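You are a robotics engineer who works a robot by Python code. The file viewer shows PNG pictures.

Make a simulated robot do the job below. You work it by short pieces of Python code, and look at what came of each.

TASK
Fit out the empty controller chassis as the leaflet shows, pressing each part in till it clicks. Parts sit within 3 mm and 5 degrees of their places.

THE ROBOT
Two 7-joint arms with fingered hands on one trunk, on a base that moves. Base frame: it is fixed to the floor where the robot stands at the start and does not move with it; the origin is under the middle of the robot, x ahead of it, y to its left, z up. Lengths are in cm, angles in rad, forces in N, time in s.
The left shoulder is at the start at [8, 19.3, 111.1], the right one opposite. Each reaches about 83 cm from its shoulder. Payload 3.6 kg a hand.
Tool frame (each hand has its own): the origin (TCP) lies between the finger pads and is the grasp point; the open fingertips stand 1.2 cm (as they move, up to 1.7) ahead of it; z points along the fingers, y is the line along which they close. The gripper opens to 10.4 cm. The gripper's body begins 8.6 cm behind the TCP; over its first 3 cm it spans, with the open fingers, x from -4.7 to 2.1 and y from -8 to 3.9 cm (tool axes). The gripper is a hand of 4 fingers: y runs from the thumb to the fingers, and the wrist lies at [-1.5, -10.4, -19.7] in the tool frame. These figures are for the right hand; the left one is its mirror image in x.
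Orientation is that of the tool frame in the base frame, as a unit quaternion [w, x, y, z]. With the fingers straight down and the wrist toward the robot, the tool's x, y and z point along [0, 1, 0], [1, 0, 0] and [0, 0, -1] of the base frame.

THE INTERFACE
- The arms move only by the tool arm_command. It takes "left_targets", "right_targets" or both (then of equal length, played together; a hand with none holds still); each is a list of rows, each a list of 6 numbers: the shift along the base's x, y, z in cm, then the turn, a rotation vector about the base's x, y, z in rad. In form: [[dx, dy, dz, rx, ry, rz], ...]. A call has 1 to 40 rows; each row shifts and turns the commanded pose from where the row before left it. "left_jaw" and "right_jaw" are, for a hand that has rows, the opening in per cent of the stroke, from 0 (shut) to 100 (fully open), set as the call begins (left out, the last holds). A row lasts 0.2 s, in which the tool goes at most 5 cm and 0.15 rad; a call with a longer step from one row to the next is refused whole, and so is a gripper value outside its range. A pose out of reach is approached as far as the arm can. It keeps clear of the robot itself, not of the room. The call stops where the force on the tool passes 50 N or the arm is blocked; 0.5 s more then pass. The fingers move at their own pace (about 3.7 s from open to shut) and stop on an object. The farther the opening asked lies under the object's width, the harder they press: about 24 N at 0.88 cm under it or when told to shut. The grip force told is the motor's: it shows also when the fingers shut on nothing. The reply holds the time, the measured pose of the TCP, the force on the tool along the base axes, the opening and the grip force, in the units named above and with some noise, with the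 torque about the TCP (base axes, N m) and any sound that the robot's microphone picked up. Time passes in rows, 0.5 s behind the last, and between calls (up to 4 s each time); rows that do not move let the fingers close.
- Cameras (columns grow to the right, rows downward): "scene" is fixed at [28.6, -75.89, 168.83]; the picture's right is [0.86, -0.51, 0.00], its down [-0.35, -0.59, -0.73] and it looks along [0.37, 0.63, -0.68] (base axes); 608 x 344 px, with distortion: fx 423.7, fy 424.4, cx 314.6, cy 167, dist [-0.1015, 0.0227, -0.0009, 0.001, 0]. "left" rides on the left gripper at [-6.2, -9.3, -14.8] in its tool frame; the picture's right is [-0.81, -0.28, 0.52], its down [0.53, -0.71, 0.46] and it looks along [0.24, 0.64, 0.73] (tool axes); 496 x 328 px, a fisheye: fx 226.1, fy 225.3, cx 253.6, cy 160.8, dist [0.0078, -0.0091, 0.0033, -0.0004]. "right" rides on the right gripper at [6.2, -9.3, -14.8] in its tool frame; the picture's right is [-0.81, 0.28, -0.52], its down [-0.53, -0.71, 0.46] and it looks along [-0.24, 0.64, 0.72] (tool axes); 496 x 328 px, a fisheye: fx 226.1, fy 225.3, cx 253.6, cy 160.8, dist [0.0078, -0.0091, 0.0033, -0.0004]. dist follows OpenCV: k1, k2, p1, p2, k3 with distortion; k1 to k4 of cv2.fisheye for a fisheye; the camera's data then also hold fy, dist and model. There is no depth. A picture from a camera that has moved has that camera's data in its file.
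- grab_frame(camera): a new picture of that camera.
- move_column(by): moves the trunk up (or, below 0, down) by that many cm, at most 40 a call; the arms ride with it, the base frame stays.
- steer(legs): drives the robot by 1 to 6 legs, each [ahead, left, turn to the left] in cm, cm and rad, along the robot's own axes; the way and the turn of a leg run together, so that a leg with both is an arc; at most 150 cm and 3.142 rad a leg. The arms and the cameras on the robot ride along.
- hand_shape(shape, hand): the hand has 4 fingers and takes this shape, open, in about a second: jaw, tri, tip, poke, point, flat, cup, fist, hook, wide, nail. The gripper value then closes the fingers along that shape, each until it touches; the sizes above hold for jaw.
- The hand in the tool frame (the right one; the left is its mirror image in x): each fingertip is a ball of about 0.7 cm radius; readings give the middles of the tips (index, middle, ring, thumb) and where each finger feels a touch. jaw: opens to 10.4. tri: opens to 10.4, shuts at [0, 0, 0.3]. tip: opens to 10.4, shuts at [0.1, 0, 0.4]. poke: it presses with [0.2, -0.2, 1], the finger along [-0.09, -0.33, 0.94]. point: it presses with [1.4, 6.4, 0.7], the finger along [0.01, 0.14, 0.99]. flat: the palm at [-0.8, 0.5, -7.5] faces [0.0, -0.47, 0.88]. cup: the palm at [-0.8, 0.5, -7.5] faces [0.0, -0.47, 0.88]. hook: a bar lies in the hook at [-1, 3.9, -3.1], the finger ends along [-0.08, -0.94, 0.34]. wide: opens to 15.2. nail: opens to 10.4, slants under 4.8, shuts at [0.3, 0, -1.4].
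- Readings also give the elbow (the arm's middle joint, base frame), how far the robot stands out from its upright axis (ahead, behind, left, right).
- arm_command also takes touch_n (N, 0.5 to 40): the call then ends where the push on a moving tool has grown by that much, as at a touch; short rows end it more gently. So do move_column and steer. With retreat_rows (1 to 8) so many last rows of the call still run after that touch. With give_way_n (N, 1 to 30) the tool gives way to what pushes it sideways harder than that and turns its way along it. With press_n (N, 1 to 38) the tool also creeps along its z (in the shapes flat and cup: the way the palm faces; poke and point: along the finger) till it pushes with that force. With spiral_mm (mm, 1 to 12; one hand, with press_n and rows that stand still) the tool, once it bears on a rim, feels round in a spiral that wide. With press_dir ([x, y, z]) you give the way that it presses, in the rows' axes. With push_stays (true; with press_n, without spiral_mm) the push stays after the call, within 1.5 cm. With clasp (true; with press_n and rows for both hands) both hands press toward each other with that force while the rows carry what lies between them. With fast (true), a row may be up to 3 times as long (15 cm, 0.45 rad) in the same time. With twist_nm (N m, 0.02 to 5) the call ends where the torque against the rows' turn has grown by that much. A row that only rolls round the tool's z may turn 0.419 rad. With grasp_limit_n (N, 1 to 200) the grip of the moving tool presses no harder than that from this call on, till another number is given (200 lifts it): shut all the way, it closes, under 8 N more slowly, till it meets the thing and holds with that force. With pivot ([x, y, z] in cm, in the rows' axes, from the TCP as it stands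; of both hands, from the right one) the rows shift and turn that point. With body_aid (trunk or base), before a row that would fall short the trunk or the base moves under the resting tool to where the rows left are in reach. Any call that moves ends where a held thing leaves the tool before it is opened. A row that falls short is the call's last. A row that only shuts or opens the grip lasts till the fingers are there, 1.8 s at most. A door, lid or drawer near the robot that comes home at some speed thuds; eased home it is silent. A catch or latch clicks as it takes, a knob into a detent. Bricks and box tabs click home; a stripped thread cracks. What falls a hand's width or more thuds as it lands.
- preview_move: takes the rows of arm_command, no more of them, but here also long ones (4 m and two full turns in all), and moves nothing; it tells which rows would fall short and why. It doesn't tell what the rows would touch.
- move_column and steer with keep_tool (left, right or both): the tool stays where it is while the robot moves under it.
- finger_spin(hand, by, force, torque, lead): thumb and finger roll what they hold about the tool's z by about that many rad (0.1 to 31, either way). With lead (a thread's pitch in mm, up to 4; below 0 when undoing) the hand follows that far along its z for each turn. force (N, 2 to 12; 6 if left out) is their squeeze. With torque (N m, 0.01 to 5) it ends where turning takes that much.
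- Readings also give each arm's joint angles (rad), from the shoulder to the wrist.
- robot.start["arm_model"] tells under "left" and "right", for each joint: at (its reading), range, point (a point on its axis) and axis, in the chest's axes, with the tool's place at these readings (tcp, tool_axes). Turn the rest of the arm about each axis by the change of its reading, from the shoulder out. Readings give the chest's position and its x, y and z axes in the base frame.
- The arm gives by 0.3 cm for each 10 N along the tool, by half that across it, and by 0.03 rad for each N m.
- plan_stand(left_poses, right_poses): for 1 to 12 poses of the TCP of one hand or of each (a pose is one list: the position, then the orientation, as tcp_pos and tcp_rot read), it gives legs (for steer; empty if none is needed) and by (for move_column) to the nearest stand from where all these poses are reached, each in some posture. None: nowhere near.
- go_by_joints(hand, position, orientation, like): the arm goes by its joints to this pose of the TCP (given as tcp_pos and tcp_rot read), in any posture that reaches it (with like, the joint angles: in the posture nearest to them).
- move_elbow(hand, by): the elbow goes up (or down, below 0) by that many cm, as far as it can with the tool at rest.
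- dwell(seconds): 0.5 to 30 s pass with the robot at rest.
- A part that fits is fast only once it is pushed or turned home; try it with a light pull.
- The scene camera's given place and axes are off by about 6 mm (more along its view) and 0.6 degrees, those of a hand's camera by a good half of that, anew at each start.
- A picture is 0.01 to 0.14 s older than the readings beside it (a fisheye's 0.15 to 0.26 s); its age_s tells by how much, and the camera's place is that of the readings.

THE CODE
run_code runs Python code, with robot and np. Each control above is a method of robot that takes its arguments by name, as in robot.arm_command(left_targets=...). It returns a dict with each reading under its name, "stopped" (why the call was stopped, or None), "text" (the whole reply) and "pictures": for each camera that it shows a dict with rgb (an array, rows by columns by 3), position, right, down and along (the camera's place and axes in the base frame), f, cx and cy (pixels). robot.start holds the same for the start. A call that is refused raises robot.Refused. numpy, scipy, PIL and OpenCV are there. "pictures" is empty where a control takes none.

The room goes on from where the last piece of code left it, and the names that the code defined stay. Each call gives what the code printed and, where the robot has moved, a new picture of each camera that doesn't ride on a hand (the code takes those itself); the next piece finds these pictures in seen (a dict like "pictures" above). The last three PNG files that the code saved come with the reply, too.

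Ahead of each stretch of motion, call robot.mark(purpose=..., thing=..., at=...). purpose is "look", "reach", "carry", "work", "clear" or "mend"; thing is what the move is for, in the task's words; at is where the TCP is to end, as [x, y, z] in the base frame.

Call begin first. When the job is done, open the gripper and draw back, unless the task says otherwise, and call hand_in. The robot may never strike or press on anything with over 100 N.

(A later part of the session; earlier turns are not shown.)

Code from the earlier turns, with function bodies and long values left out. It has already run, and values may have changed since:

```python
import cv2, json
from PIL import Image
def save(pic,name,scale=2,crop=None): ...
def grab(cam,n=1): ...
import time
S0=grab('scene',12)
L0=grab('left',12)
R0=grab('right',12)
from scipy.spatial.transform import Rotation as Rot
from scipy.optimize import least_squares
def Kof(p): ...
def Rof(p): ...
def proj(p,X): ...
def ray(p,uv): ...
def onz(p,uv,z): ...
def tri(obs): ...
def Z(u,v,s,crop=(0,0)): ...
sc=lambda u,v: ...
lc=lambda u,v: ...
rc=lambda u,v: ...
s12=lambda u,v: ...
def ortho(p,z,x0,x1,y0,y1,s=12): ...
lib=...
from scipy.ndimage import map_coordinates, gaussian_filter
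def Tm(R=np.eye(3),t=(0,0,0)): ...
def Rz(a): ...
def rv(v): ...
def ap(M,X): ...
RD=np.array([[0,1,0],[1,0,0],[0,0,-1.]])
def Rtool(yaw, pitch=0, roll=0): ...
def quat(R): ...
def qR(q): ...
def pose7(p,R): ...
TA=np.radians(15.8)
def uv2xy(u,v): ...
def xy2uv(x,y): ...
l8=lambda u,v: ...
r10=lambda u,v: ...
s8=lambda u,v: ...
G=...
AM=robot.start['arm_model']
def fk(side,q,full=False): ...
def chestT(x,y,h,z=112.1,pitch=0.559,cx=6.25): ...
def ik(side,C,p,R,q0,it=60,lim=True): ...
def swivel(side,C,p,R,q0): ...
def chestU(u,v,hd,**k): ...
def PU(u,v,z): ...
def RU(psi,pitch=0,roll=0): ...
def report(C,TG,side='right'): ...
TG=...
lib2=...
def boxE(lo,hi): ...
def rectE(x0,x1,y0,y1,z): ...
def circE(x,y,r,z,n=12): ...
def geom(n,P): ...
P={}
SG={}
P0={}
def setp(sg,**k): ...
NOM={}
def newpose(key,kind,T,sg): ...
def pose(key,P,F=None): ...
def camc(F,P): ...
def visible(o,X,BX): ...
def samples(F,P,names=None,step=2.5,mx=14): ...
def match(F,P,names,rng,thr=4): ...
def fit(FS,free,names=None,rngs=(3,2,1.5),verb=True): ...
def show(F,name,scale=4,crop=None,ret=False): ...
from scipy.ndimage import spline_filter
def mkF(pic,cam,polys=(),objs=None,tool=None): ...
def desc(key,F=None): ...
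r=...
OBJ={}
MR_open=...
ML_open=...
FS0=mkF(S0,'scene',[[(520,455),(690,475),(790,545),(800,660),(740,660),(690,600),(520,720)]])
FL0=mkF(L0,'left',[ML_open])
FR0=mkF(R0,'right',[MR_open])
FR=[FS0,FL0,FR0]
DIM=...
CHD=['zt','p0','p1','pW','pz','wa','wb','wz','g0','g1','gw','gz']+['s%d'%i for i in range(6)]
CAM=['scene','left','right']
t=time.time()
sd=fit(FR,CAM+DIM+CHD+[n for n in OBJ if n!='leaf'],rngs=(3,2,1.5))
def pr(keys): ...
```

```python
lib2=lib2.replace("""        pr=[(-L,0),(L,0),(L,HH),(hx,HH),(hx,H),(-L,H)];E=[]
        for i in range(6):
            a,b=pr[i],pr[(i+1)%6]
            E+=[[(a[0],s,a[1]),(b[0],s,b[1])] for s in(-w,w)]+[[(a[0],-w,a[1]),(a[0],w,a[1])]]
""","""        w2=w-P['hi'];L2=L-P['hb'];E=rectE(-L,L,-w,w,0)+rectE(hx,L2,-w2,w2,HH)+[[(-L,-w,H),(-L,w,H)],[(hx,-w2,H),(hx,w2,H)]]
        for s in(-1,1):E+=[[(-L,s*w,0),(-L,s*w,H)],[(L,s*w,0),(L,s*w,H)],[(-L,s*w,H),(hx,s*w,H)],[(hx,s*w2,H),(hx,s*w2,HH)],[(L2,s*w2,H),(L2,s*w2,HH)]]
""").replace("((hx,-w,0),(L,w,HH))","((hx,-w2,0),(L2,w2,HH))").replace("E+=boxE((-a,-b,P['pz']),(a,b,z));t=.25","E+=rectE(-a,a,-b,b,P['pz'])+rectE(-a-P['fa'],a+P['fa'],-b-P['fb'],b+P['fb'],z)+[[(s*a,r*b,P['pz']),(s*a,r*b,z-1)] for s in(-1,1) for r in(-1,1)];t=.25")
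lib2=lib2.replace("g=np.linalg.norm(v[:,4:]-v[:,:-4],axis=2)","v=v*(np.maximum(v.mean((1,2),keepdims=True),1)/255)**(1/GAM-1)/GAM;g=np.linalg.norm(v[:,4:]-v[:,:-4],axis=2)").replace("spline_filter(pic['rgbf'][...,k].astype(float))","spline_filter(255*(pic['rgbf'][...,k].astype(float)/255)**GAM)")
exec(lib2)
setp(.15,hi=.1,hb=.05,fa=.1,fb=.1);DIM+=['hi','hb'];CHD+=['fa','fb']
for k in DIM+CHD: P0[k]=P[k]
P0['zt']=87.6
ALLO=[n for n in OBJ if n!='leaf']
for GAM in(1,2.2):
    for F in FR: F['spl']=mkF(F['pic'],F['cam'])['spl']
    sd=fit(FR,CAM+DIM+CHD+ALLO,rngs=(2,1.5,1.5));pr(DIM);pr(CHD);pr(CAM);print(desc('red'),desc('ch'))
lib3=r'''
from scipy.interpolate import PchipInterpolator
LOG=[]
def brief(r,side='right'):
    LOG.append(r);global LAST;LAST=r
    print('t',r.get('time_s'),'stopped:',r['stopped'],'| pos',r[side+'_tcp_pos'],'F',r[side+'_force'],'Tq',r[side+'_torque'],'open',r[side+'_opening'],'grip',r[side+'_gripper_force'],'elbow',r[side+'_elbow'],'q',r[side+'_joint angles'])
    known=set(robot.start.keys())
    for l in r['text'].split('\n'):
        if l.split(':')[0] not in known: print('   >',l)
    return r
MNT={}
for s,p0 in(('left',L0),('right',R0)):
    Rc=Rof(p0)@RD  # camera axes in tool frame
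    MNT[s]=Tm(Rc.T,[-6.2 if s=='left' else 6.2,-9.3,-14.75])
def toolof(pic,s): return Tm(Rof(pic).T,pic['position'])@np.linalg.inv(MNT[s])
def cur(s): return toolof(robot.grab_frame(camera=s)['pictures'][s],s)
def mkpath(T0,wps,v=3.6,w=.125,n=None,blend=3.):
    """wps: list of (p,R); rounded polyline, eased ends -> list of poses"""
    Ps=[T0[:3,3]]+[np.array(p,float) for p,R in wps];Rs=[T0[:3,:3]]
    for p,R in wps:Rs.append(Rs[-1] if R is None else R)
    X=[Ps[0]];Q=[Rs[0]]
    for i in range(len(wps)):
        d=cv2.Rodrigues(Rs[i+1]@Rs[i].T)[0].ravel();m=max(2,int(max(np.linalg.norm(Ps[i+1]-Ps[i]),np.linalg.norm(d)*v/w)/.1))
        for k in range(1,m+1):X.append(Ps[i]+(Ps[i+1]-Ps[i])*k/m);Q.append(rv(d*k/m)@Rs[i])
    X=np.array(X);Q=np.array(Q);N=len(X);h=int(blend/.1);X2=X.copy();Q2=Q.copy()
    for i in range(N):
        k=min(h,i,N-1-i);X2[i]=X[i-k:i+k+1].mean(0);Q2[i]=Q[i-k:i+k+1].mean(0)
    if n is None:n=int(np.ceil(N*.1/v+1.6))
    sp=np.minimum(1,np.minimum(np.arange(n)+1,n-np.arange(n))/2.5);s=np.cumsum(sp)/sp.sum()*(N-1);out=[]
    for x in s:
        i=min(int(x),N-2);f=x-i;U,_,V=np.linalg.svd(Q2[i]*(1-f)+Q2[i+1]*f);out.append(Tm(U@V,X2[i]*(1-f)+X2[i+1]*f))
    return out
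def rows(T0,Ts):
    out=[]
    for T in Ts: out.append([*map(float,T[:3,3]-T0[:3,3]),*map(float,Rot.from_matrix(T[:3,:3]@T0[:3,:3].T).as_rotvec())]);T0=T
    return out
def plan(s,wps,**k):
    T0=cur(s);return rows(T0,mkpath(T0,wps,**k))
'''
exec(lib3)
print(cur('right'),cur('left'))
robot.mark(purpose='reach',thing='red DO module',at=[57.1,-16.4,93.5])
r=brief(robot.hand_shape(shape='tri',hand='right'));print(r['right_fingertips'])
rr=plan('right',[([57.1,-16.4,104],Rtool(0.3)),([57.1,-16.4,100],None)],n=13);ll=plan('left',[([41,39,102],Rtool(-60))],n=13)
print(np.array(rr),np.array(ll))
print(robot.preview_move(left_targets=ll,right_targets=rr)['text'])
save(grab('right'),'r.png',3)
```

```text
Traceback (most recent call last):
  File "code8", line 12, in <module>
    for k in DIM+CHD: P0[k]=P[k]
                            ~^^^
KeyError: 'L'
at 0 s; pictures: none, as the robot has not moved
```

```python
lib2=lib2.replace("P={};SG={};P0={}\n","").replace("NOM={}\n","")
setp(.3,L=9.5,H=6.5,HH=8.7,HL=3.75,Wio=3.3,Wcpu=4.5,Wps=5.5,sx=-1.95,sl=4.2,sw=1.85,psx=-2,psl=3,psw=2.05,ksx=-.7,ksl=.95,ksw=2.6,bsx=-3.4,bsr=.72,bH=6.45,bl=4,bw=1.4,bh=8.8,pl=4,pw=1.7,ph=2.7,ol=2.6,ow=1.8,kl=2.3,kw=.8,kh=2.9,br=.65,bth=2.5)
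setp(.5,zt=87.8,p0=-8.35,p1=7.25,pW=17.06,pz=.4,wa=5.22,wb=13.07,wz=5.3,g0=-.37,g1=4.2,gw=.84,gz=1.55,s0=10.12,s1=4.6,s2=.19,s3=-3.63,s4=-7.44,s5=-11.26)
setp(0,d0=7.1,d1=2.1,d2=-1.72,d3=-5.53,d4=-9.35,lu0=69.9,lz0=0,lu1=84.7,lz1=26.3,lv0=-35.2,lv1=8)
for c,s,r in(('scene',.7,.0105),('left',.3,.006),('right',.3,.006)):
    setp(s,**{c+'.'+a:0 for a in'xyz'});setp(r,**{c+'.'+a:0 for a in'abc'})
for c,v in dict(scene=(.215,1.112,.033,-.015,.001,.012),left=(.054,.129,.339,-.004,-.008,.002),right=(.286,.109,-.322,.001,-.003,-.002)).items(): P.update({c+'.'+a:x for a,x in zip('xyzabc',v)})
for n,(x,y,a) in dict(red=(57.13,-16.59,.3),ps=(76.04,-26.95,-55.2),cpu=(69.76,-44.28,-125.2),blue=(89.19,-40.35,20.8),bei=(86.44,-29.91,-73.6),yel=(98.29,-23.29,16.7),pur=(109.04,-29.96,23.2),rp=(97.37,-34.21,21.3),yp=(89.56,-17.83,-5),op=(67.44,-10.9,4.3),card=(58.81,-28.96,32.4),bat=(97.46,-4.62,0),ch=(57.36,10.77,16.13),leaf=(0,0,15.8)).items():
    newpose(n,'w',Tm(Rz(np.radians(a)),(x,y,0)),(1,1,0,0,0,0 if n=='bat' else .2));OBJ[n]=n
ALLO=[n for n in OBJ if n!='leaf']
for GAM in(1,2.2):
    for F in FR: F['spl']=mkF(F['pic'],F['cam'])['spl']
    sd=fit(FR,CAM+DIM+CHD+ALLO,rngs=(2,1.5,1.5));pr(DIM);pr(CHD);pr(CAM);print(desc('red'),desc('ch'))
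lib3=r'''
LOG=[]
def brief(r,side='right'):
    LOG.append(r);global LAST;LAST=r
    print('t',r.get('time_s'),'stopped:',r['stopped'],'| pos',r[side+'_tcp_pos'],'F',r[side+'_force'],'Tq',r[side+'_torque'],'open',r[side+'_opening'],'grip',r[side+'_gripper_force'],'elbow',r[side+'_elbow'],'q',r[side+'_joint angles'])
    known=set(robot.start.keys())
    for l in r['text'].split('\n'):
        if l.split(':')[0] not in known: print('   >',l)
    return r
MNT={}
for s,p0 in(('left',L0),('right',R0)):
    Rc=Rof(p0)@RD  # camera axes in tool frame
    MNT[s]=Tm(Rc.T,[-6.2 if s=='left' else 6.2,-9.3,-14.75])
def toolof(pic,s): return Tm(Rof(pic).T,pic['position'])@np.linalg.inv(MNT[s])
def cur(s): return toolof(robot.grab_frame(camera=s)['pictures'][s],s)
def mkpath(T0,wps,v=3.6,w=.125,n=None,blend=3.):
    """wps: list of (p,R); rounded polyline, eased ends -> list of poses"""
    Ps=[T0[:3,3]]+[np.array(p,float) for p,R in wps];Rs=[T0[:3,:3]]
    for p,R in wps:Rs.append(Rs[-1] if R is None else R)
    X=[Ps[0]];Q=[Rs[0]]
    for i in range(len(wps)):
        d=Rot.from_matrix(Rs[i+1]@Rs[i].T).as_rotvec();m=max(2,int(max(np.linalg.norm(Ps[i+1]-Ps[i]),np.linalg.norm(d)*v/w)/.1))
        for k in range(1,m+1):X.append(Ps[i]+(Ps[i+1]-Ps[i])*k/m);Q.append(rv(d*k/m)@Rs[i])
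    X=np.array(X);Q=np.array(Q);N=len(X);h=int(blend/.1);X2=X.copy();Q2=Q.copy()
    for i in range(N):
        k=min(h,i,N-1-i);X2[i]=X[i-k:i+k+1].mean(0);Q2[i]=Q[i-k:i+k+1].mean(0)
    if n is None:n=int(np.ceil(N*.1/v+1.6))
    sp=np.minimum(1,np.minimum(np.arange(n)+1,n-np.arange(n))/2.5);s=np.cumsum(sp)/sp.sum()*(N-1);out=[]
    for x in s:
        i=min(int(x),N-2);f=x-i;U,_,V=np.linalg.svd(Q2[i]*(1-f)+Q2[i+1]*f);out.append(Tm(U@V,X2[i]*(1-f)+X2[i+1]*f))
    return out
def rows(T0,Ts):
    out=[]
    for T in Ts: out.append([*map(float,T[:3,3]-T0[:3,3]),*map(float,Rot.from_matrix(T[:3,:3]@T0[:3,:3].T).as_rotvec())]);T0=T
    return out
def plan(s,wps,**k):
    T0=cur(s);return rows(T0,mkpath(T0,wps,**k))
'''
exec(lib3)
print(cur('right'),cur('left'))
robot.mark(purpose='reach',thing='red DO module',at=[57.1,-16.4,93.5])
r=brief(robot.hand_shape(shape='tri',hand='right'));print(r['right_fingertips'])
rr=plan('right',[([57.1,-16.4,104],Rtool(0.3)),([57.1,-16.4,100],None)],n=13);ll=plan('left',[([41,39,102],Rtool(-60))],n=13)
print(np.array(rr),np.array(ll))
print(robot.preview_move(left_targets=ll,right_targets=rr)['text'])
save(grab('right'),'r.png',3)
```

```text
fit [(697, 0.12), (654, 0.09), (480, 0.22)]
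hi 0.168±0.026, hb 0.100±0.043, L 9.513±0.052, H 6.451±0.041, HH 8.597±0.050, HL 3.825±0.042, Wio 3.249±0.028, Wcpu 4.487±0.050, Wps 5.399±0.056, sx -1.970±0.048, sl 4.054±0.082, sw 1.795±0.046, psx -2.059±0.092, psl 2.925±0.158, psw 1.994±0.112, ksx -0.762±0.152, ksl 0.981±0.271, ksw 2.610±0.156, bsx -3.515±0.105, bsr 0.695±0.050, bH 6.361±0.054, bl 3.954±0.132, bw 1.383±0.092, bh 8.758±0.071, pl 3.993±0.130, pw 1.746±0.098, ph 2.655±0.064, ol 2.626±0.128, ow 1.775±0.080, kl 2.320±0.136, kw 0.876±0.078, kh 2.815±0.090, br 0.649±0.069, bth 2.464±0.210
fa -0.215±0.038, fb -0.277±0.047, zt 87.986±0.259, p0 -8.450±0.055, p1 7.136±0.116, pW 16.995±0.079, pz 0.385±0.057, wa 5.325±0.044, wb 13.294±0.071, wz 5.251±0.065, g0 -0.504±0.058, g1 4.061±0.067, gw 0.844±0.024, gz 1.609±0.104, s0 10.090±0.062, s1 4.597±0.041, s2 0.204±0.035, s3 -3.605±0.039, s4 -7.389±0.050, s5 -11.195±0.065
scene.x 0.128±0.307, scene.y 0.771±0.290, scene.z 0.236±0.357, scene.a -0.013±0.002, scene.b 0.000±0.003, scene.c 0.013±0.002, left.x 0.084±0.208, left.y 0.159±0.196, left.z 0.323±0.193, left.a -0.004±0.002, left.b -0.007±0.003, left.c 0.004±0.003, right.x 0.300±0.196, right.y -0.059±0.206, right.z -0.323±0.201, right.a 0.001±0.003, right.b -0.003±0.002, right.c -0.001±0.003
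xyz [ 57.18 -16.54  87.99] uv [ 50.52 -31.49] rpy [0.   0.   0.12] xyz [57.45 10.76 87.99] uv [58.21 -5.29] rpy [ 0.    0.   16.21]
fit [(683, 0.12), (644, 0.09), (477, 0.15)]
hi 0.130±0.025, hb 0.124±0.042, L 9.543±0.050, H 6.519±0.041, HH 8.685±0.050, HL 3.884±0.041, Wio 3.180±0.026, Wcpu 4.398±0.051, Wps 5.449±0.054, sx -2.019±0.042, sl 4.127±0.071, sw 1.855±0.043, psx -2.058±0.091, psl 2.951±0.158, psw 2.004±0.108, ksx -0.834±0.152, ksl 1.017±0.271, ksw 2.668±0.165, bsx -3.501±0.069, bsr 0.756±0.041, bH 6.381±0.053, bl 3.900±0.117, bw 1.313±0.087, bh 8.778±0.070, pl 3.933±0.129, pw 1.654±0.100, ph 2.668±0.060, ol 2.671±0.101, ow 1.723±0.077, kl 2.324±0.148, kw 0.784±0.096, kh 2.920±0.115, br 0.602±0.073, bth 2.534±0.233
fa -0.201±0.039, fb -0.300±0.048, zt 88.007±0.259, p0 -8.402±0.055, p1 7.072±0.110, pW 16.928±0.078, pz 0.462±0.058, wa 5.335±0.044, wb 13.361±0.072, wz 5.315±0.065, g0 -0.447±0.058, g1 4.029±0.067, gw 0.755±0.024, gz 1.606±0.103, s0 10.089±0.063, s1 4.603±0.041, s2 0.202±0.034, s3 -3.604±0.038, s4 -7.391±0.051, s5 -11.191±0.066
scene.x 0.068±0.305, scene.y 0.413±0.287, scene.z 0.178±0.356, scene.a -0.010±0.002, scene.b -0.000±0.003, scene.c 0.013±0.002, left.x 0.123±0.208, left.y 0.124±0.195, left.z 0.299±0.192, left.a -0.004±0.002, left.b -0.006±0.003, left.c 0.005±0.003, right.x 0.243±0.195, right.y -0.020±0.205, right.z -0.283±0.200, right.a -0.000±0.002, right.b -0.004±0.002, right.c -0.002±0.003
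xyz [ 57.22 -16.52  88.01] uv [ 50.56 -31.47] rpy [0.   0.   0.02] xyz [57.45 10.72 88.01] uv [58.2  -5.33] rpy [ 0.    0.   16.25]
[[  0.     1.     0.    36.64]
 [  1.    -0.     0.   -31.76]
 [ -0.     0.    -1.   119.33]
 [  0.     0.     0.     1.  ]] [[ -0.     1.     0.    56.62]
 [  1.    -0.     0.    14.79]
 [ -0.    -0.    -1.   115.53]
 [  0.     0.     0.     1.  ]]
t 0.9 stopped: None | pos [36.69, -31.76, 119.35] F [0.3, -0.5, 0.1] Tq [0.0, 0.01, 0.0] open 10.19 grip 0.0 elbow [17.2, -48.87, 116.42] q [2.475, 1.302, -0.826, 2.049, -1.426, 2.011, -2.393]
[[0.85, 5.78, 0.32], [-0.9, 5.82, 0.45], [-2.52, -0.68, -5.08], [0.0, -5.91, 0.14]]
[[ 0.81  0.61 -0.61 -0.    0.    0.  ]
 [ 1.63  1.22 -1.22 -0.    0.    0.  ]
 [ 2.04  1.53 -1.53 -0.    0.    0.  ]
 [ 2.04  1.53 -1.53 -0.    0.    0.  ]
 [ 2.04  1.53 -1.53 -0.    0.    0.  ]
 [ 2.04  1.53 -1.53 -0.    0.    0.  ]
 [ 2.04  1.53 -1.53 -0.    0.    0.  ]
 [ 2.04  1.53 -1.53 -0.    0.    0.  ]
 [ 2.04  1.53 -1.53 -0.    0.    0.  ]
 [ 2.02  1.52 -1.54 -0.    0.    0.  ]
 [ 1.37  1.02 -2.   -0.    0.    0.  ]
 [ 0.38  0.29 -2.1  -0.    0.    0.  ]
 [ 0.   -0.   -1.19  0.    0.    0.  ]] [[-0.55  0.85 -0.47  0.   -0.   -0.04]
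 [-1.1   1.7  -0.95  0.   -0.   -0.07]
 [-1.37  2.12 -1.19  0.   -0.   -0.09]
 [-1.37  2.12 -1.19  0.   -0.   -0.09]
 [-1.37  2.12 -1.19  0.   -0.   -0.09]
 [-1.37  2.12 -1.19  0.   -0.   -0.09]
 [-1.37  2.12 -1.19  0.   -0.   -0.09]
 [-1.37  2.12 -1.19  0.   -0.   -0.09]
 [-1.37  2.12 -1.19  0.   -0.   -0.09]
 [-1.37  2.12 -1.19  0.   -0.   -0.09]
 [-1.37  2.12 -1.19  0.   -0.   -0.09]
 [-1.1   1.7  -0.95  0.   -0.   -0.07]
 [-0.55  0.85 -0.47  0.   -0.   -0.04]]
every row is in reach
left fingertips at the last pose, as now bent (base frame): [[43.3, 33.6, 101.7], [44.9, 34.4, 101.6], [46.4, 35.2, 102.0], [38.0, 44.1, 101.8]]
right fingertips at the last pose, as now bent (base frame): [[62.9, -15.5, 99.7], [63.0, -17.2, 99.6], [56.4, -18.9, 105.0], [51.2, -16.4, 99.8]]
at 1 s; pictures: scene, r.png
```

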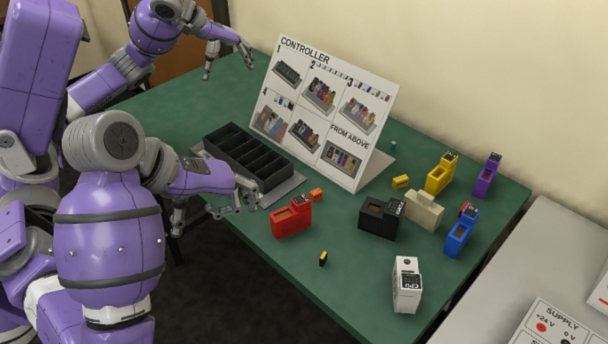

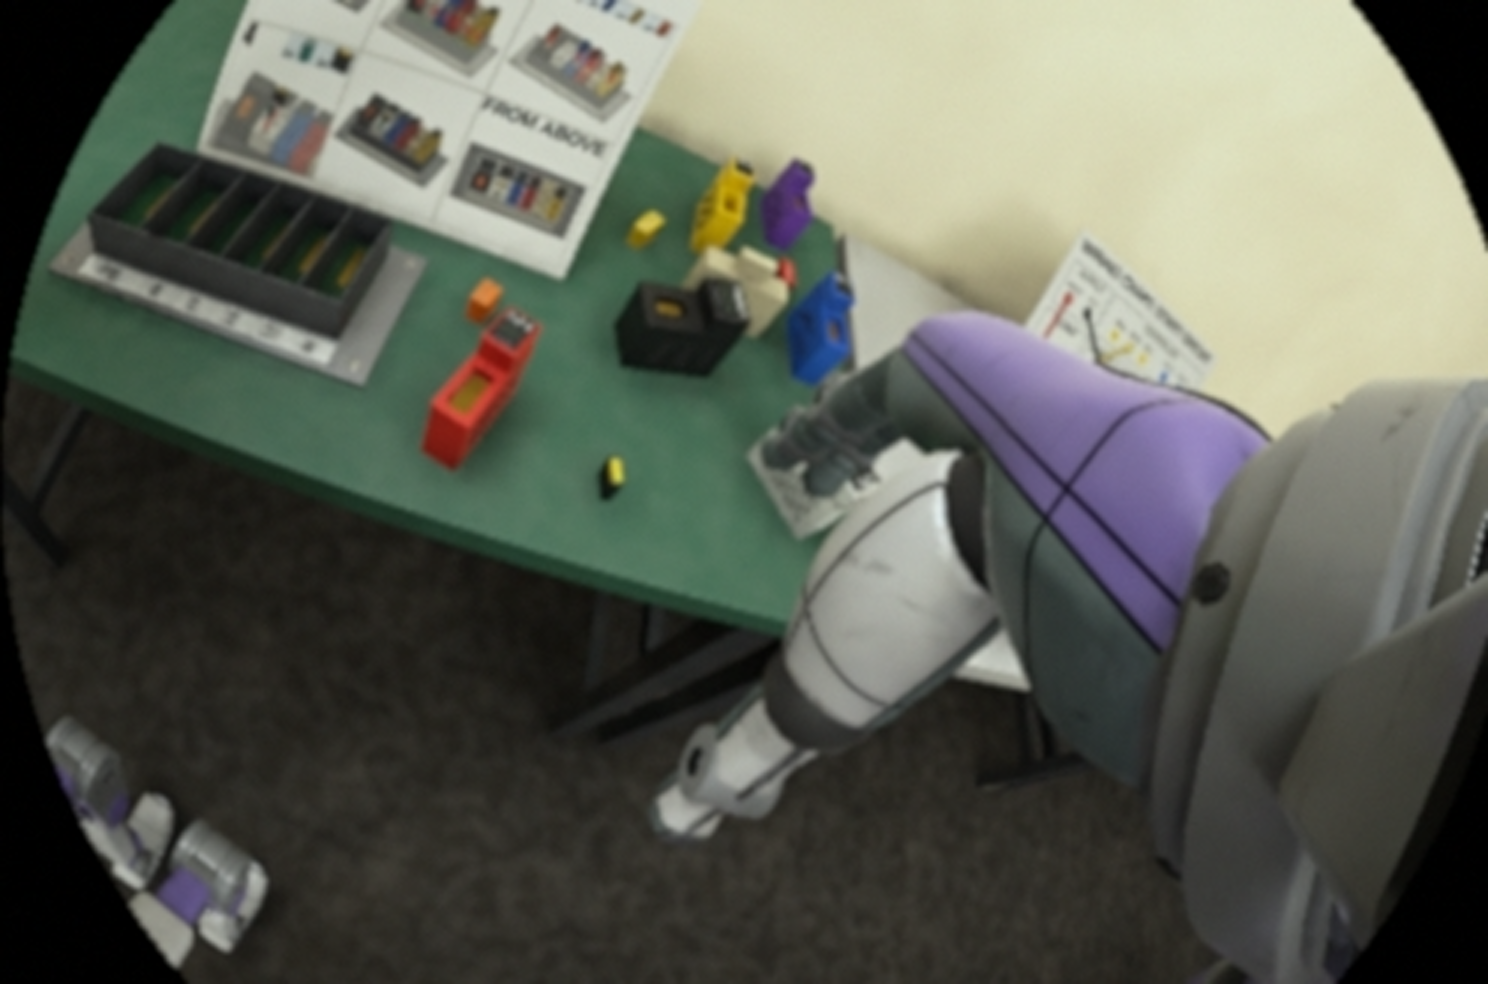

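```python
S1=grab('scene',4);F=mkF(S1,'scene');c=camc(F,P);T=cur('right')
def toolview(c,T,x,name=None,s=50,yr=(-10,10),zr=(-14,4)):
    ys=np.arange(*yr,1/s);zs=np.arange(*zr,1/s);Zz,Y=np.meshgrid(zs,ys,indexing='ij')
    uv=proj(c,ap(T,np.c_[np.full(Y.size,x),Y.ravel(),Zz.ravel()])).astype(np.float32)
    im=cv2.remap(c['rgb'],uv[:,0].reshape(Y.shape),uv[:,1].reshape(Y.shape),cv2.INTER_CUBIC)
    for y in range(yr[0],yr[1],2):
        cv2.putText(im,str(y),((y-yr[0])*s+2,12),0,.5,(255,255,0))
        for z in range(zr[0],zr[1],2):cv2.circle(im,((y-yr[0])*s,(z-zr[0])*s),2,(255,255,0),-1);cv2.putText(im,str(z),(2,(z-zr[0])*s),0,.5,(255,255,0))
    if name:save(im,name,1)
    return im
toolview(c,T,-2.8,'a.png');toolview(camc(FS0,P),T,-2.8,'b.png');toolview(c,cur('left'),-.6,'c.png')
```

```text
at 1 s; pictures: a.png, b.png, c.png
```

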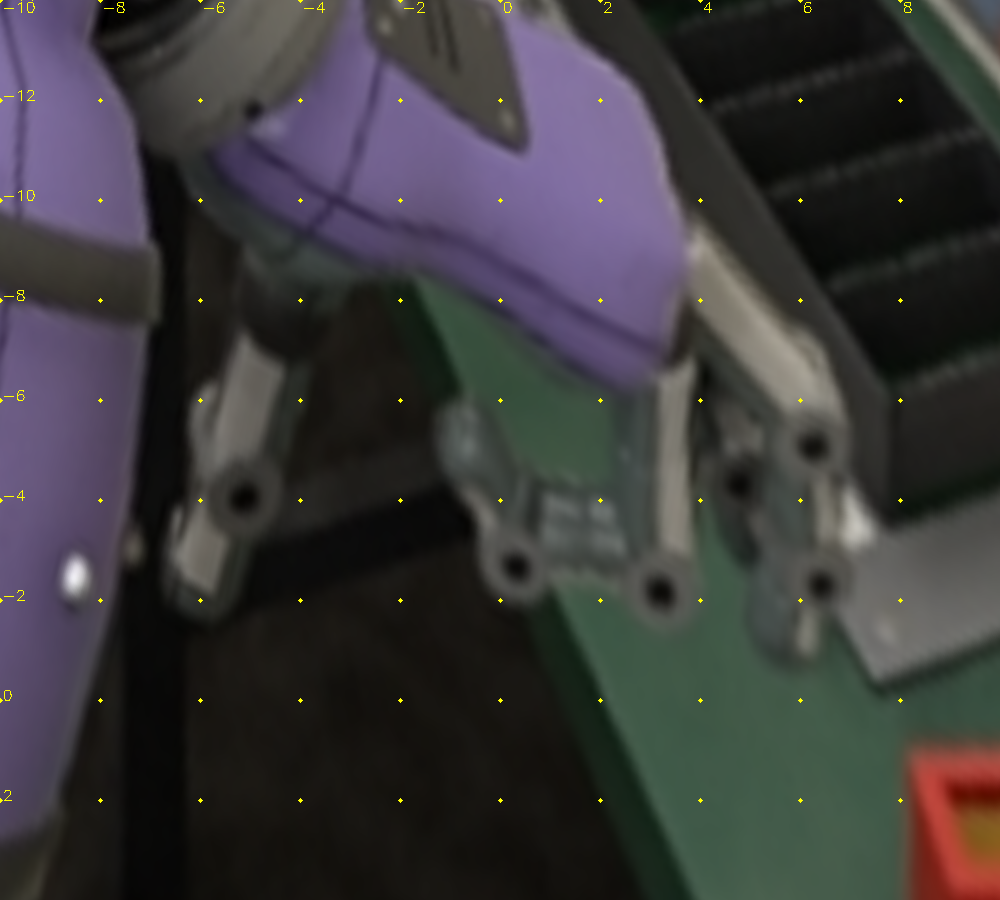

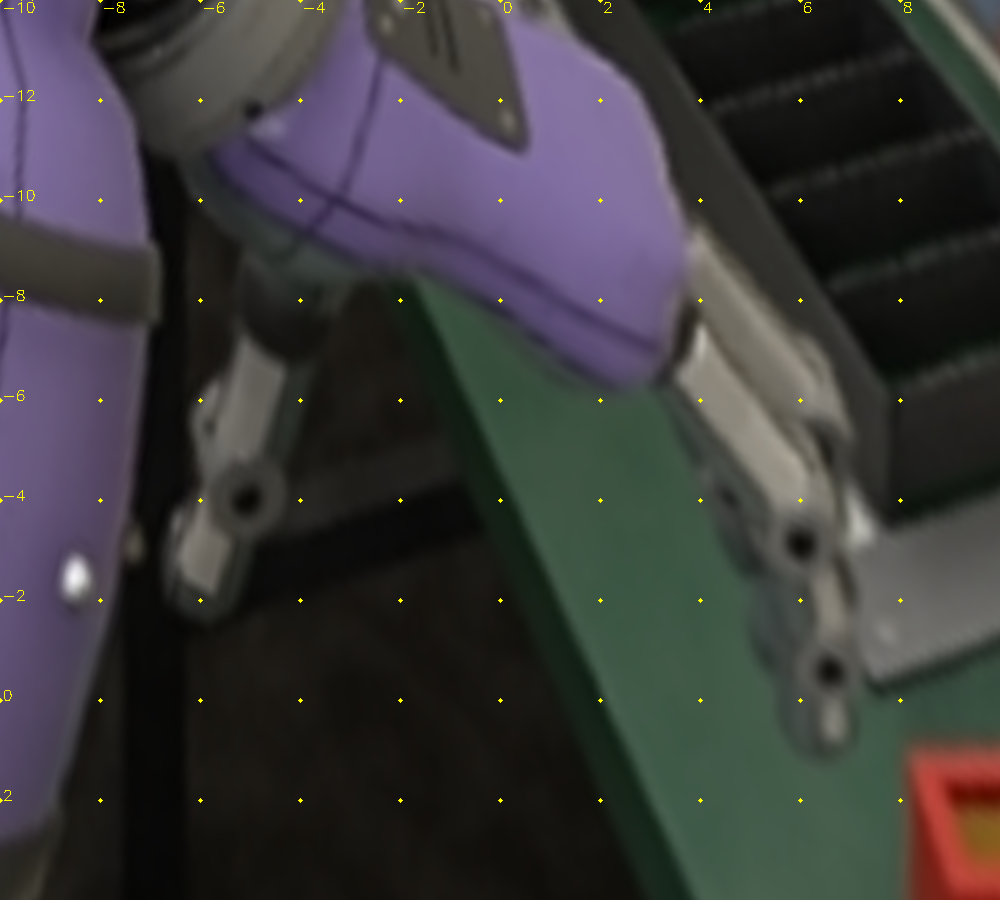

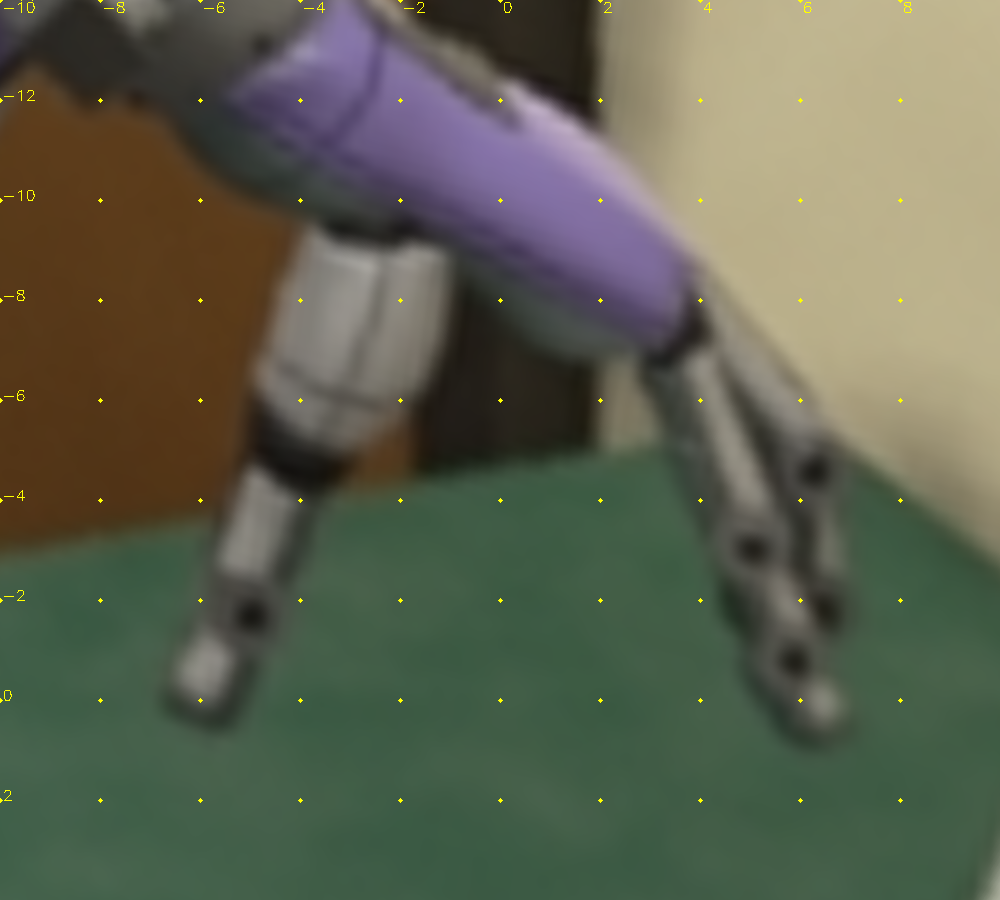

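```python
def headpt(key,dz=0): return ap(pose(key,P),[P['L']/2-(P['HL']+P['hb'])/2,0,P['HH']+dz])
g=headpt('red');print(g)
robot.mark(purpose='reach',thing='red DO module',at=list(map(float,g-[0,0,.9])))
rr=plan('right',[(g+[0,0,7.5],Rtool(0)),(g+[0,0,3.5],None)],n=13);ll=plan('left',[([41,39,102],Rtool(-60))],n=13)
r=brief(robot.arm_command(left_targets=ll,right_targets=rr,right_jaw=55));brief(r,'left');print(r['right_fingertips'],r['chest position'])
print(cur('right'),cur('left'))
R1=grab('right',4);L1=grab('left',8)
FR1=mkF(R1,'right',[MR_open]);FL1=mkF(L1,'left',[ML_open]);show(FR1,'r.png',3);show(FL1,'l.png',3)
```

```text
[ 59.99 -16.52  96.69]
t 4.0 stopped: None | pos [60.28, -16.6, 100.08] F [0.8, 0.8, -0.3] Tq [-0.01, 0.02, -0.01] open 5.72 grip 0.1 elbow [32.01, -39.19, 110.13] q [2.053, 0.773, -1.187, 1.77, -2.087, 1.52, -2.232]
   > left joints allow a turn about the tool's z of: [0.698, -3.84]
   > right joints allow a turn about the tool's z of: [2.094, -0.524]
t 4.0 stopped: None | pos [41.0, 39.02, 101.98] F [-0.4, 0.0, 0.5] Tq [0.03, -0.01, 0.0] open 10.37 grip 0.0 elbow [9.43, 50.49, 113.13] q [1.485, 1.628, -0.623, 1.763, 2.155, -1.429, -0.836]
   > left joints allow a turn about the tool's z of: [0.698, -3.84]
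   > right joints allow a turn about the tool's z of: [2.094, -0.524]
[[0.84, 3.6, 0.45], [-0.92, 3.62, 0.45], [-2.5, -0.71, -5.51], [0.0, -3.62, 0.29]] [6.27, 0.03, 112.17]
[[ -0.     1.     0.    60.07]
 [  1.     0.     0.   -16.44]
 [  0.     0.    -1.   100.04]
 [  0.     0.     0.     1.  ]] [[  0.86   0.5    0.    40.91]
 [  0.5   -0.86  -0.    38.83]
 [ -0.     0.    -1.   102.06]
 [  0.     0.     0.     1.  ]]
at 4 s; pictures: scene, r.png, l.png
```

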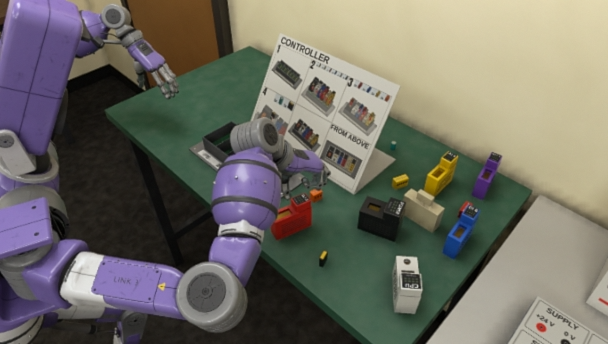

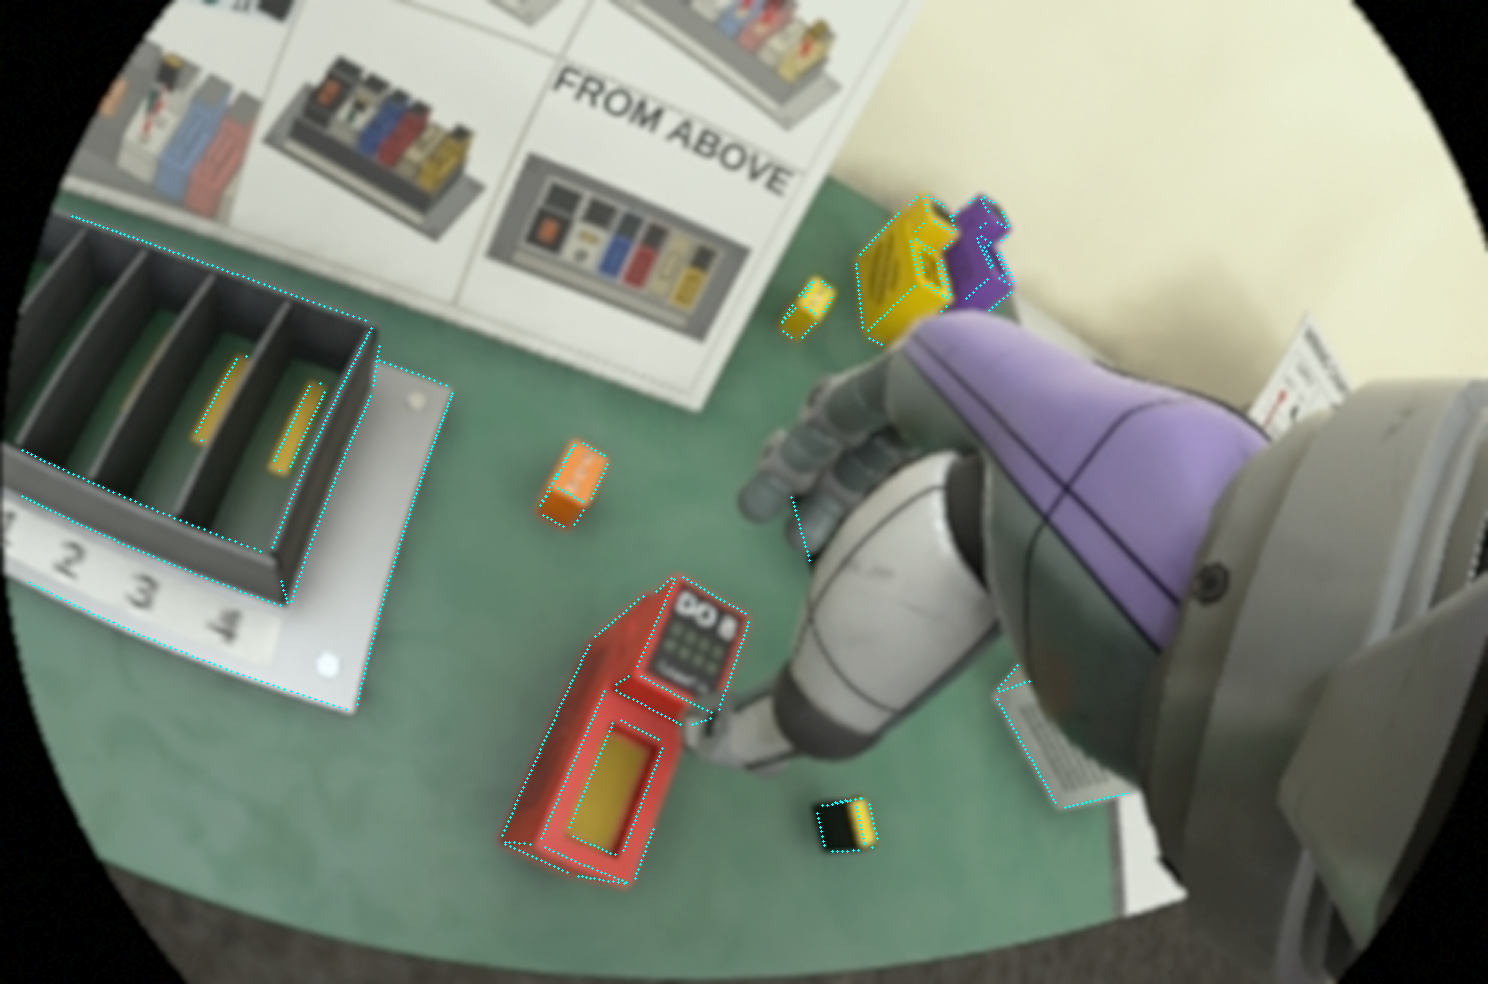

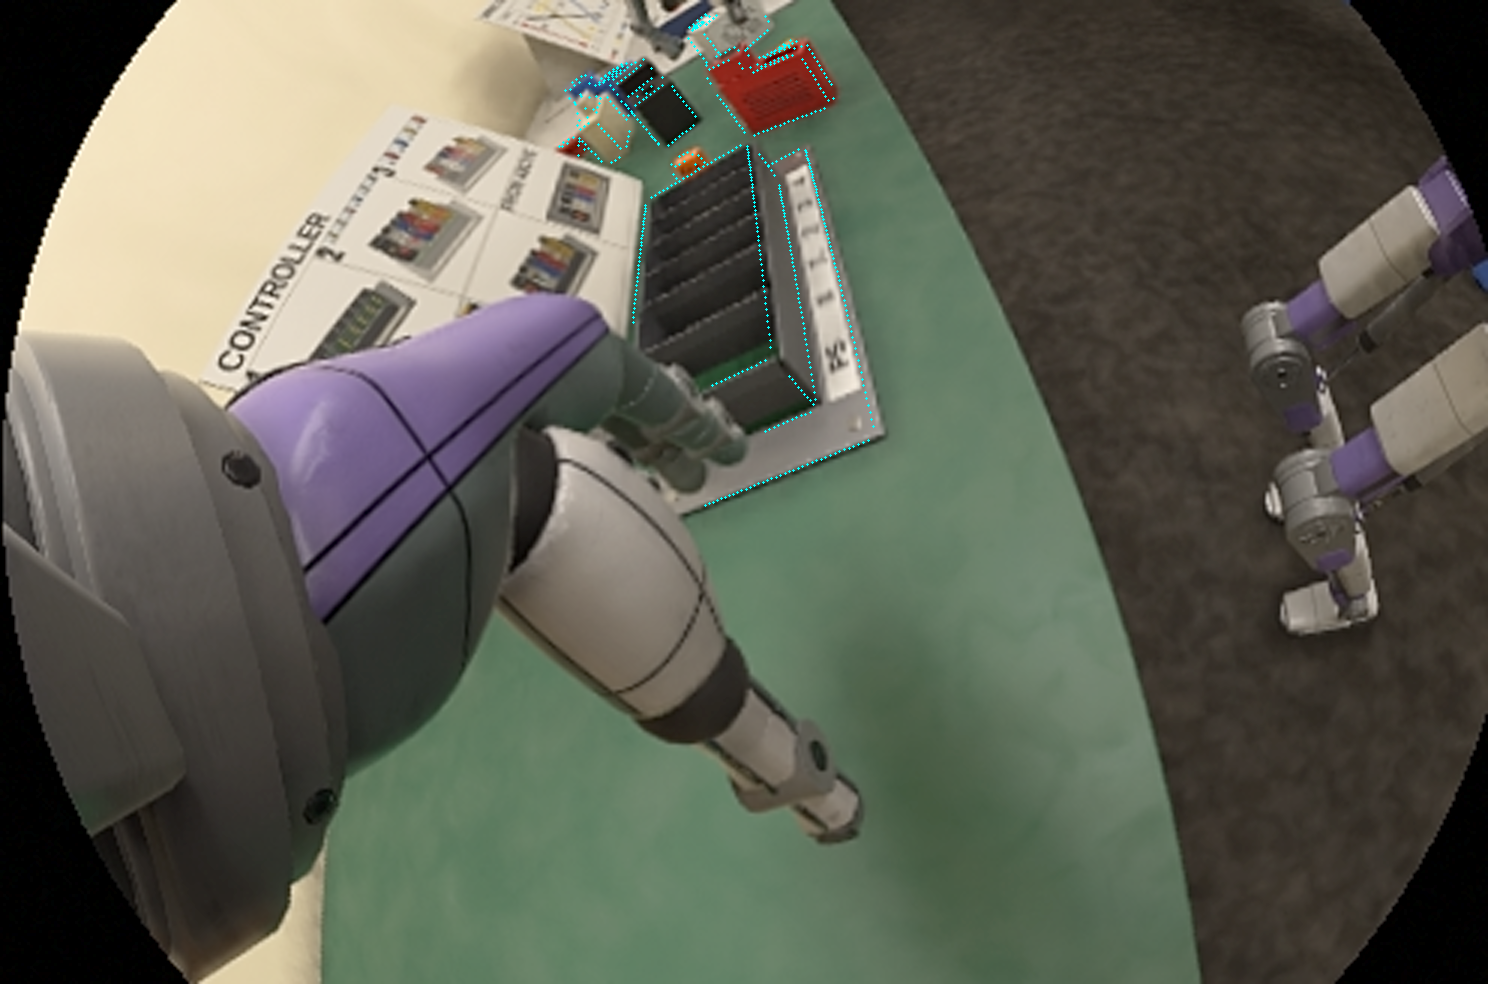

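```python
lib4=r'''
NF=[0]
def handmask(pic,tips,T):
    c=camc(dict(pic=pic,cam='right'),P)
    def circ(p,r):
        X=ap(T,p);u=proj(c,X)[0];rp=226*r/np.linalg.norm(X-c['position'])+2.5;return [(u+rp*np.array([np.cos(a),np.sin(a)]))*3 for a in np.arange(0,6.28,.4)]
    def hull(pts): return cv2.convexHull(np.array(pts,np.float32)).reshape(-1,2)
    tips=np.array(tips,float);th=tips[3];ip=np.array([0.2,min(th[1]*.62-1.6,-1.8),-1.6])
    return [[(1488,370),(1330,380),(1270,430),(1150,375),(960,300),(900,330),(830,510),(785,620),(765,700),(820,775),(900,740),(1000,640),(1140,800),(1230,984),(1488,984)],
      hull(circ(tips[0],.75)+circ(tips[1],.75)+circ(tips[0]+[0,.6,-1.8],.85)+[(900,330),(790,400),(860,520)]),hull(circ(th,.8)+circ(ip,1.0)),hull(circ(ip,1.0)+[(780,670),(860,770)])]
def shot(cam,n=None,objs=None,keep=True):
    pic=grab(cam,n or{'left':8,'right':3,'scene':2}[cam]);T=toolof(pic,'right') if cam=='right' else cur('right')
    polys=[ML_open] if cam=='left' else handmask(pic,LAST['right_fingertips'],T) if cam=='right' else []
    F=mkF(pic,cam,polys,objs,T)
    if cam!='right':
        c=camc(F,P);tips=np.array(LAST['right_fingertips']);el=np.array(LAST['right_elbow']);wr=ap(T,[-1.5,-10.4,-19.7]);sh=np.array(LAST['chest position'])+np.array([2,-19.3,0])@np.array(LAST['chest axes'])
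        caps=[(el,wr,7),(sh,el,7),(wr,ap(T,[-1.5,-4,-12]),4.5),(ap(T,[-1.3,-4,-12]),ap(T,[-1.3,1,-9]),3.4),(ap(T,[0,-3,-9]),ap(T,[0,-3.5,-5]),1.8),(ap(T,[0,-3.5,-4]),ap(T,tips[3]),1)]
        for i in(0,1):caps+=[(ap(T,[tips[i][0],3,-7]),ap(T,tips[i]+[0,1.2,-3.3]),1.1),(ap(T,tips[i]+[0,1.2,-3.3]),ap(T,tips[i]),.95)]
        caps+=[(ap(T,[-2.8,3,-6]),ap(T,[-2.8,3,-2.5]),1),(ap(T,[-2.8,0,-3]),ap(T,[-2.8,3,-2.5]),1)]
        for a,b,r in caps:
            for f in np.linspace(0,1,12):
                X=a+(b-a)*f
                if (X-c['position'])@c['along']>5: u=proj(c,X)[0];cv2.circle(F['mask'],(int(u[0]),int(u[1])),int(c['f']*r/np.linalg.norm(X-c['position'])+1.5),0,-1)
    if cam!='scene':
        NF[0]+=1;F['off']='f%d'%NF[0];setp(.05,**{F['off']+'.'+a:0 for a in'xyz'})
    F['read']=LAST
    if keep:FR.append(F)
    return F
def offs(FS): return [F['off'] for F in FS if F.get('off')]
'''
exec(lib4)
FR1=shot('right');FL1=shot('left')
for k in DIM+CHD: P0[k]=P[k]
P0['fa']=-.2;P0['fb']=-.25
sd=fit(FR,CAM+DIM+CHD+ALLO+offs(FR),rngs=(2.5,1.5,1.5));pr(DIM);pr(CHD);pr(CAM);pr(offs(FR));print(desc('red'),desc('ch'))
np.set_printoptions(precision=3)
print(cur('right'),LAST['right_tcp_rot'])
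def tipshow(F,im,scale,crop):
    c=camc(F,P)
    for p in F['read']['right_fingertips']:
        X=ap(F['tool'],p);u=(proj(c,X)[0]-crop[:2]+.5)*scale;cv2.circle(im,(int(u[0]),int(u[1])),int(scale*c['f']*.7/np.linalg.norm(X-c['position'])),(255,255,0),1)
    return im
cr=(0,60,310,305);save(tipshow(FR1,show(FR1,'',5,cr,True),5,cr),'r.png',1);show(FL1,'l.png',8,(180,0,320,180));save(FR1['mask']*255,'m.png',1)
```

```text
fit [(685, 0.13), (652, 0.09), (477, 0.16), (490, 0.11), (305, 0.16)]
hi 0.105±0.016, hb 0.227±0.035, L 9.545±0.031, H 6.540±0.028, HH 8.835±0.035, HL 3.910±0.031, Wio 3.193±0.016, Wcpu 4.385±0.045, Wps 5.439±0.045, sx -2.048±0.024, sl 4.120±0.034, sw 1.868±0.020, psx -2.055±0.088, psl 2.942±0.153, psw 1.981±0.103, ksx -0.816±0.148, ksl 1.008±0.270, ksw 2.692±0.171, bsx -3.472±0.067, bsr 0.761±0.041, bH 6.388±0.046, bl 3.872±0.117, bw 1.316±0.083, bh 8.790±0.060, pl 3.913±0.114, pw 1.662±0.084, ph 2.676±0.045, ol 2.721±0.056, ow 1.713±0.049, kl 2.583±0.088, kw 0.742±0.055, kh 3.039±0.071, br 0.597±0.072, bth 2.559±0.232
fa -0.200±0.026, fb -0.367±0.023, zt 87.986±0.198, p0 -8.418±0.030, p1 7.027±0.065, pW 16.938±0.031, pz 0.483±0.048, wa 5.328±0.027, wb 13.390±0.030, wz 5.248±0.045, g0 -0.438±0.044, g1 4.057±0.050, gw 0.768±0.020, gz 1.539±0.061, s0 10.131±0.046, s1 4.628±0.038, s2 0.215±0.035, s3 -3.603±0.034, s4 -7.400±0.030, s5 -11.213±0.028
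scene.x -0.083±0.237, scene.y 0.249±0.252, scene.z 0.196±0.237, scene.a -0.008±0.002, scene.b 0.001±0.002, scene.c 0.016±0.001, left.x 0.172±0.130, left.y 0.408±0.114, left.z 0.078±0.157, left.a -0.003±0.001, left.b -0.003±0.001, left.c 0.007±0.001, right.x 0.222±0.144, right.y -0.060±0.151, right.z -0.352±0.160, right.a -0.000±0.001, right.b -0.001±0.001, right.c 0.003±0.001
f1.x 0.004±0.039, f1.y 0.004±0.040, f1.z -0.032±0.040, f2.x 0.018±0.049, f2.y 0.008±0.049, f2.z 0.034±0.045
xyz [ 57.04 -16.38  87.99] uv [ 50.43 -31.29] rpy [0.   0.   0.29] xyz [57.18 10.86 87.99] uv [57.98 -5.12] rpy [ 0.   0.  16.5]
[[ -0.      1.      0.     60.069]
 [  1.      0.      0.    -16.443]
 [  0.      0.     -1.    100.043]
 [  0.      0.      0.      1.   ]] [0.0, 0.707, 0.707, 0.0]
at 4 s; pictures: r.png, l.png, m.png
```

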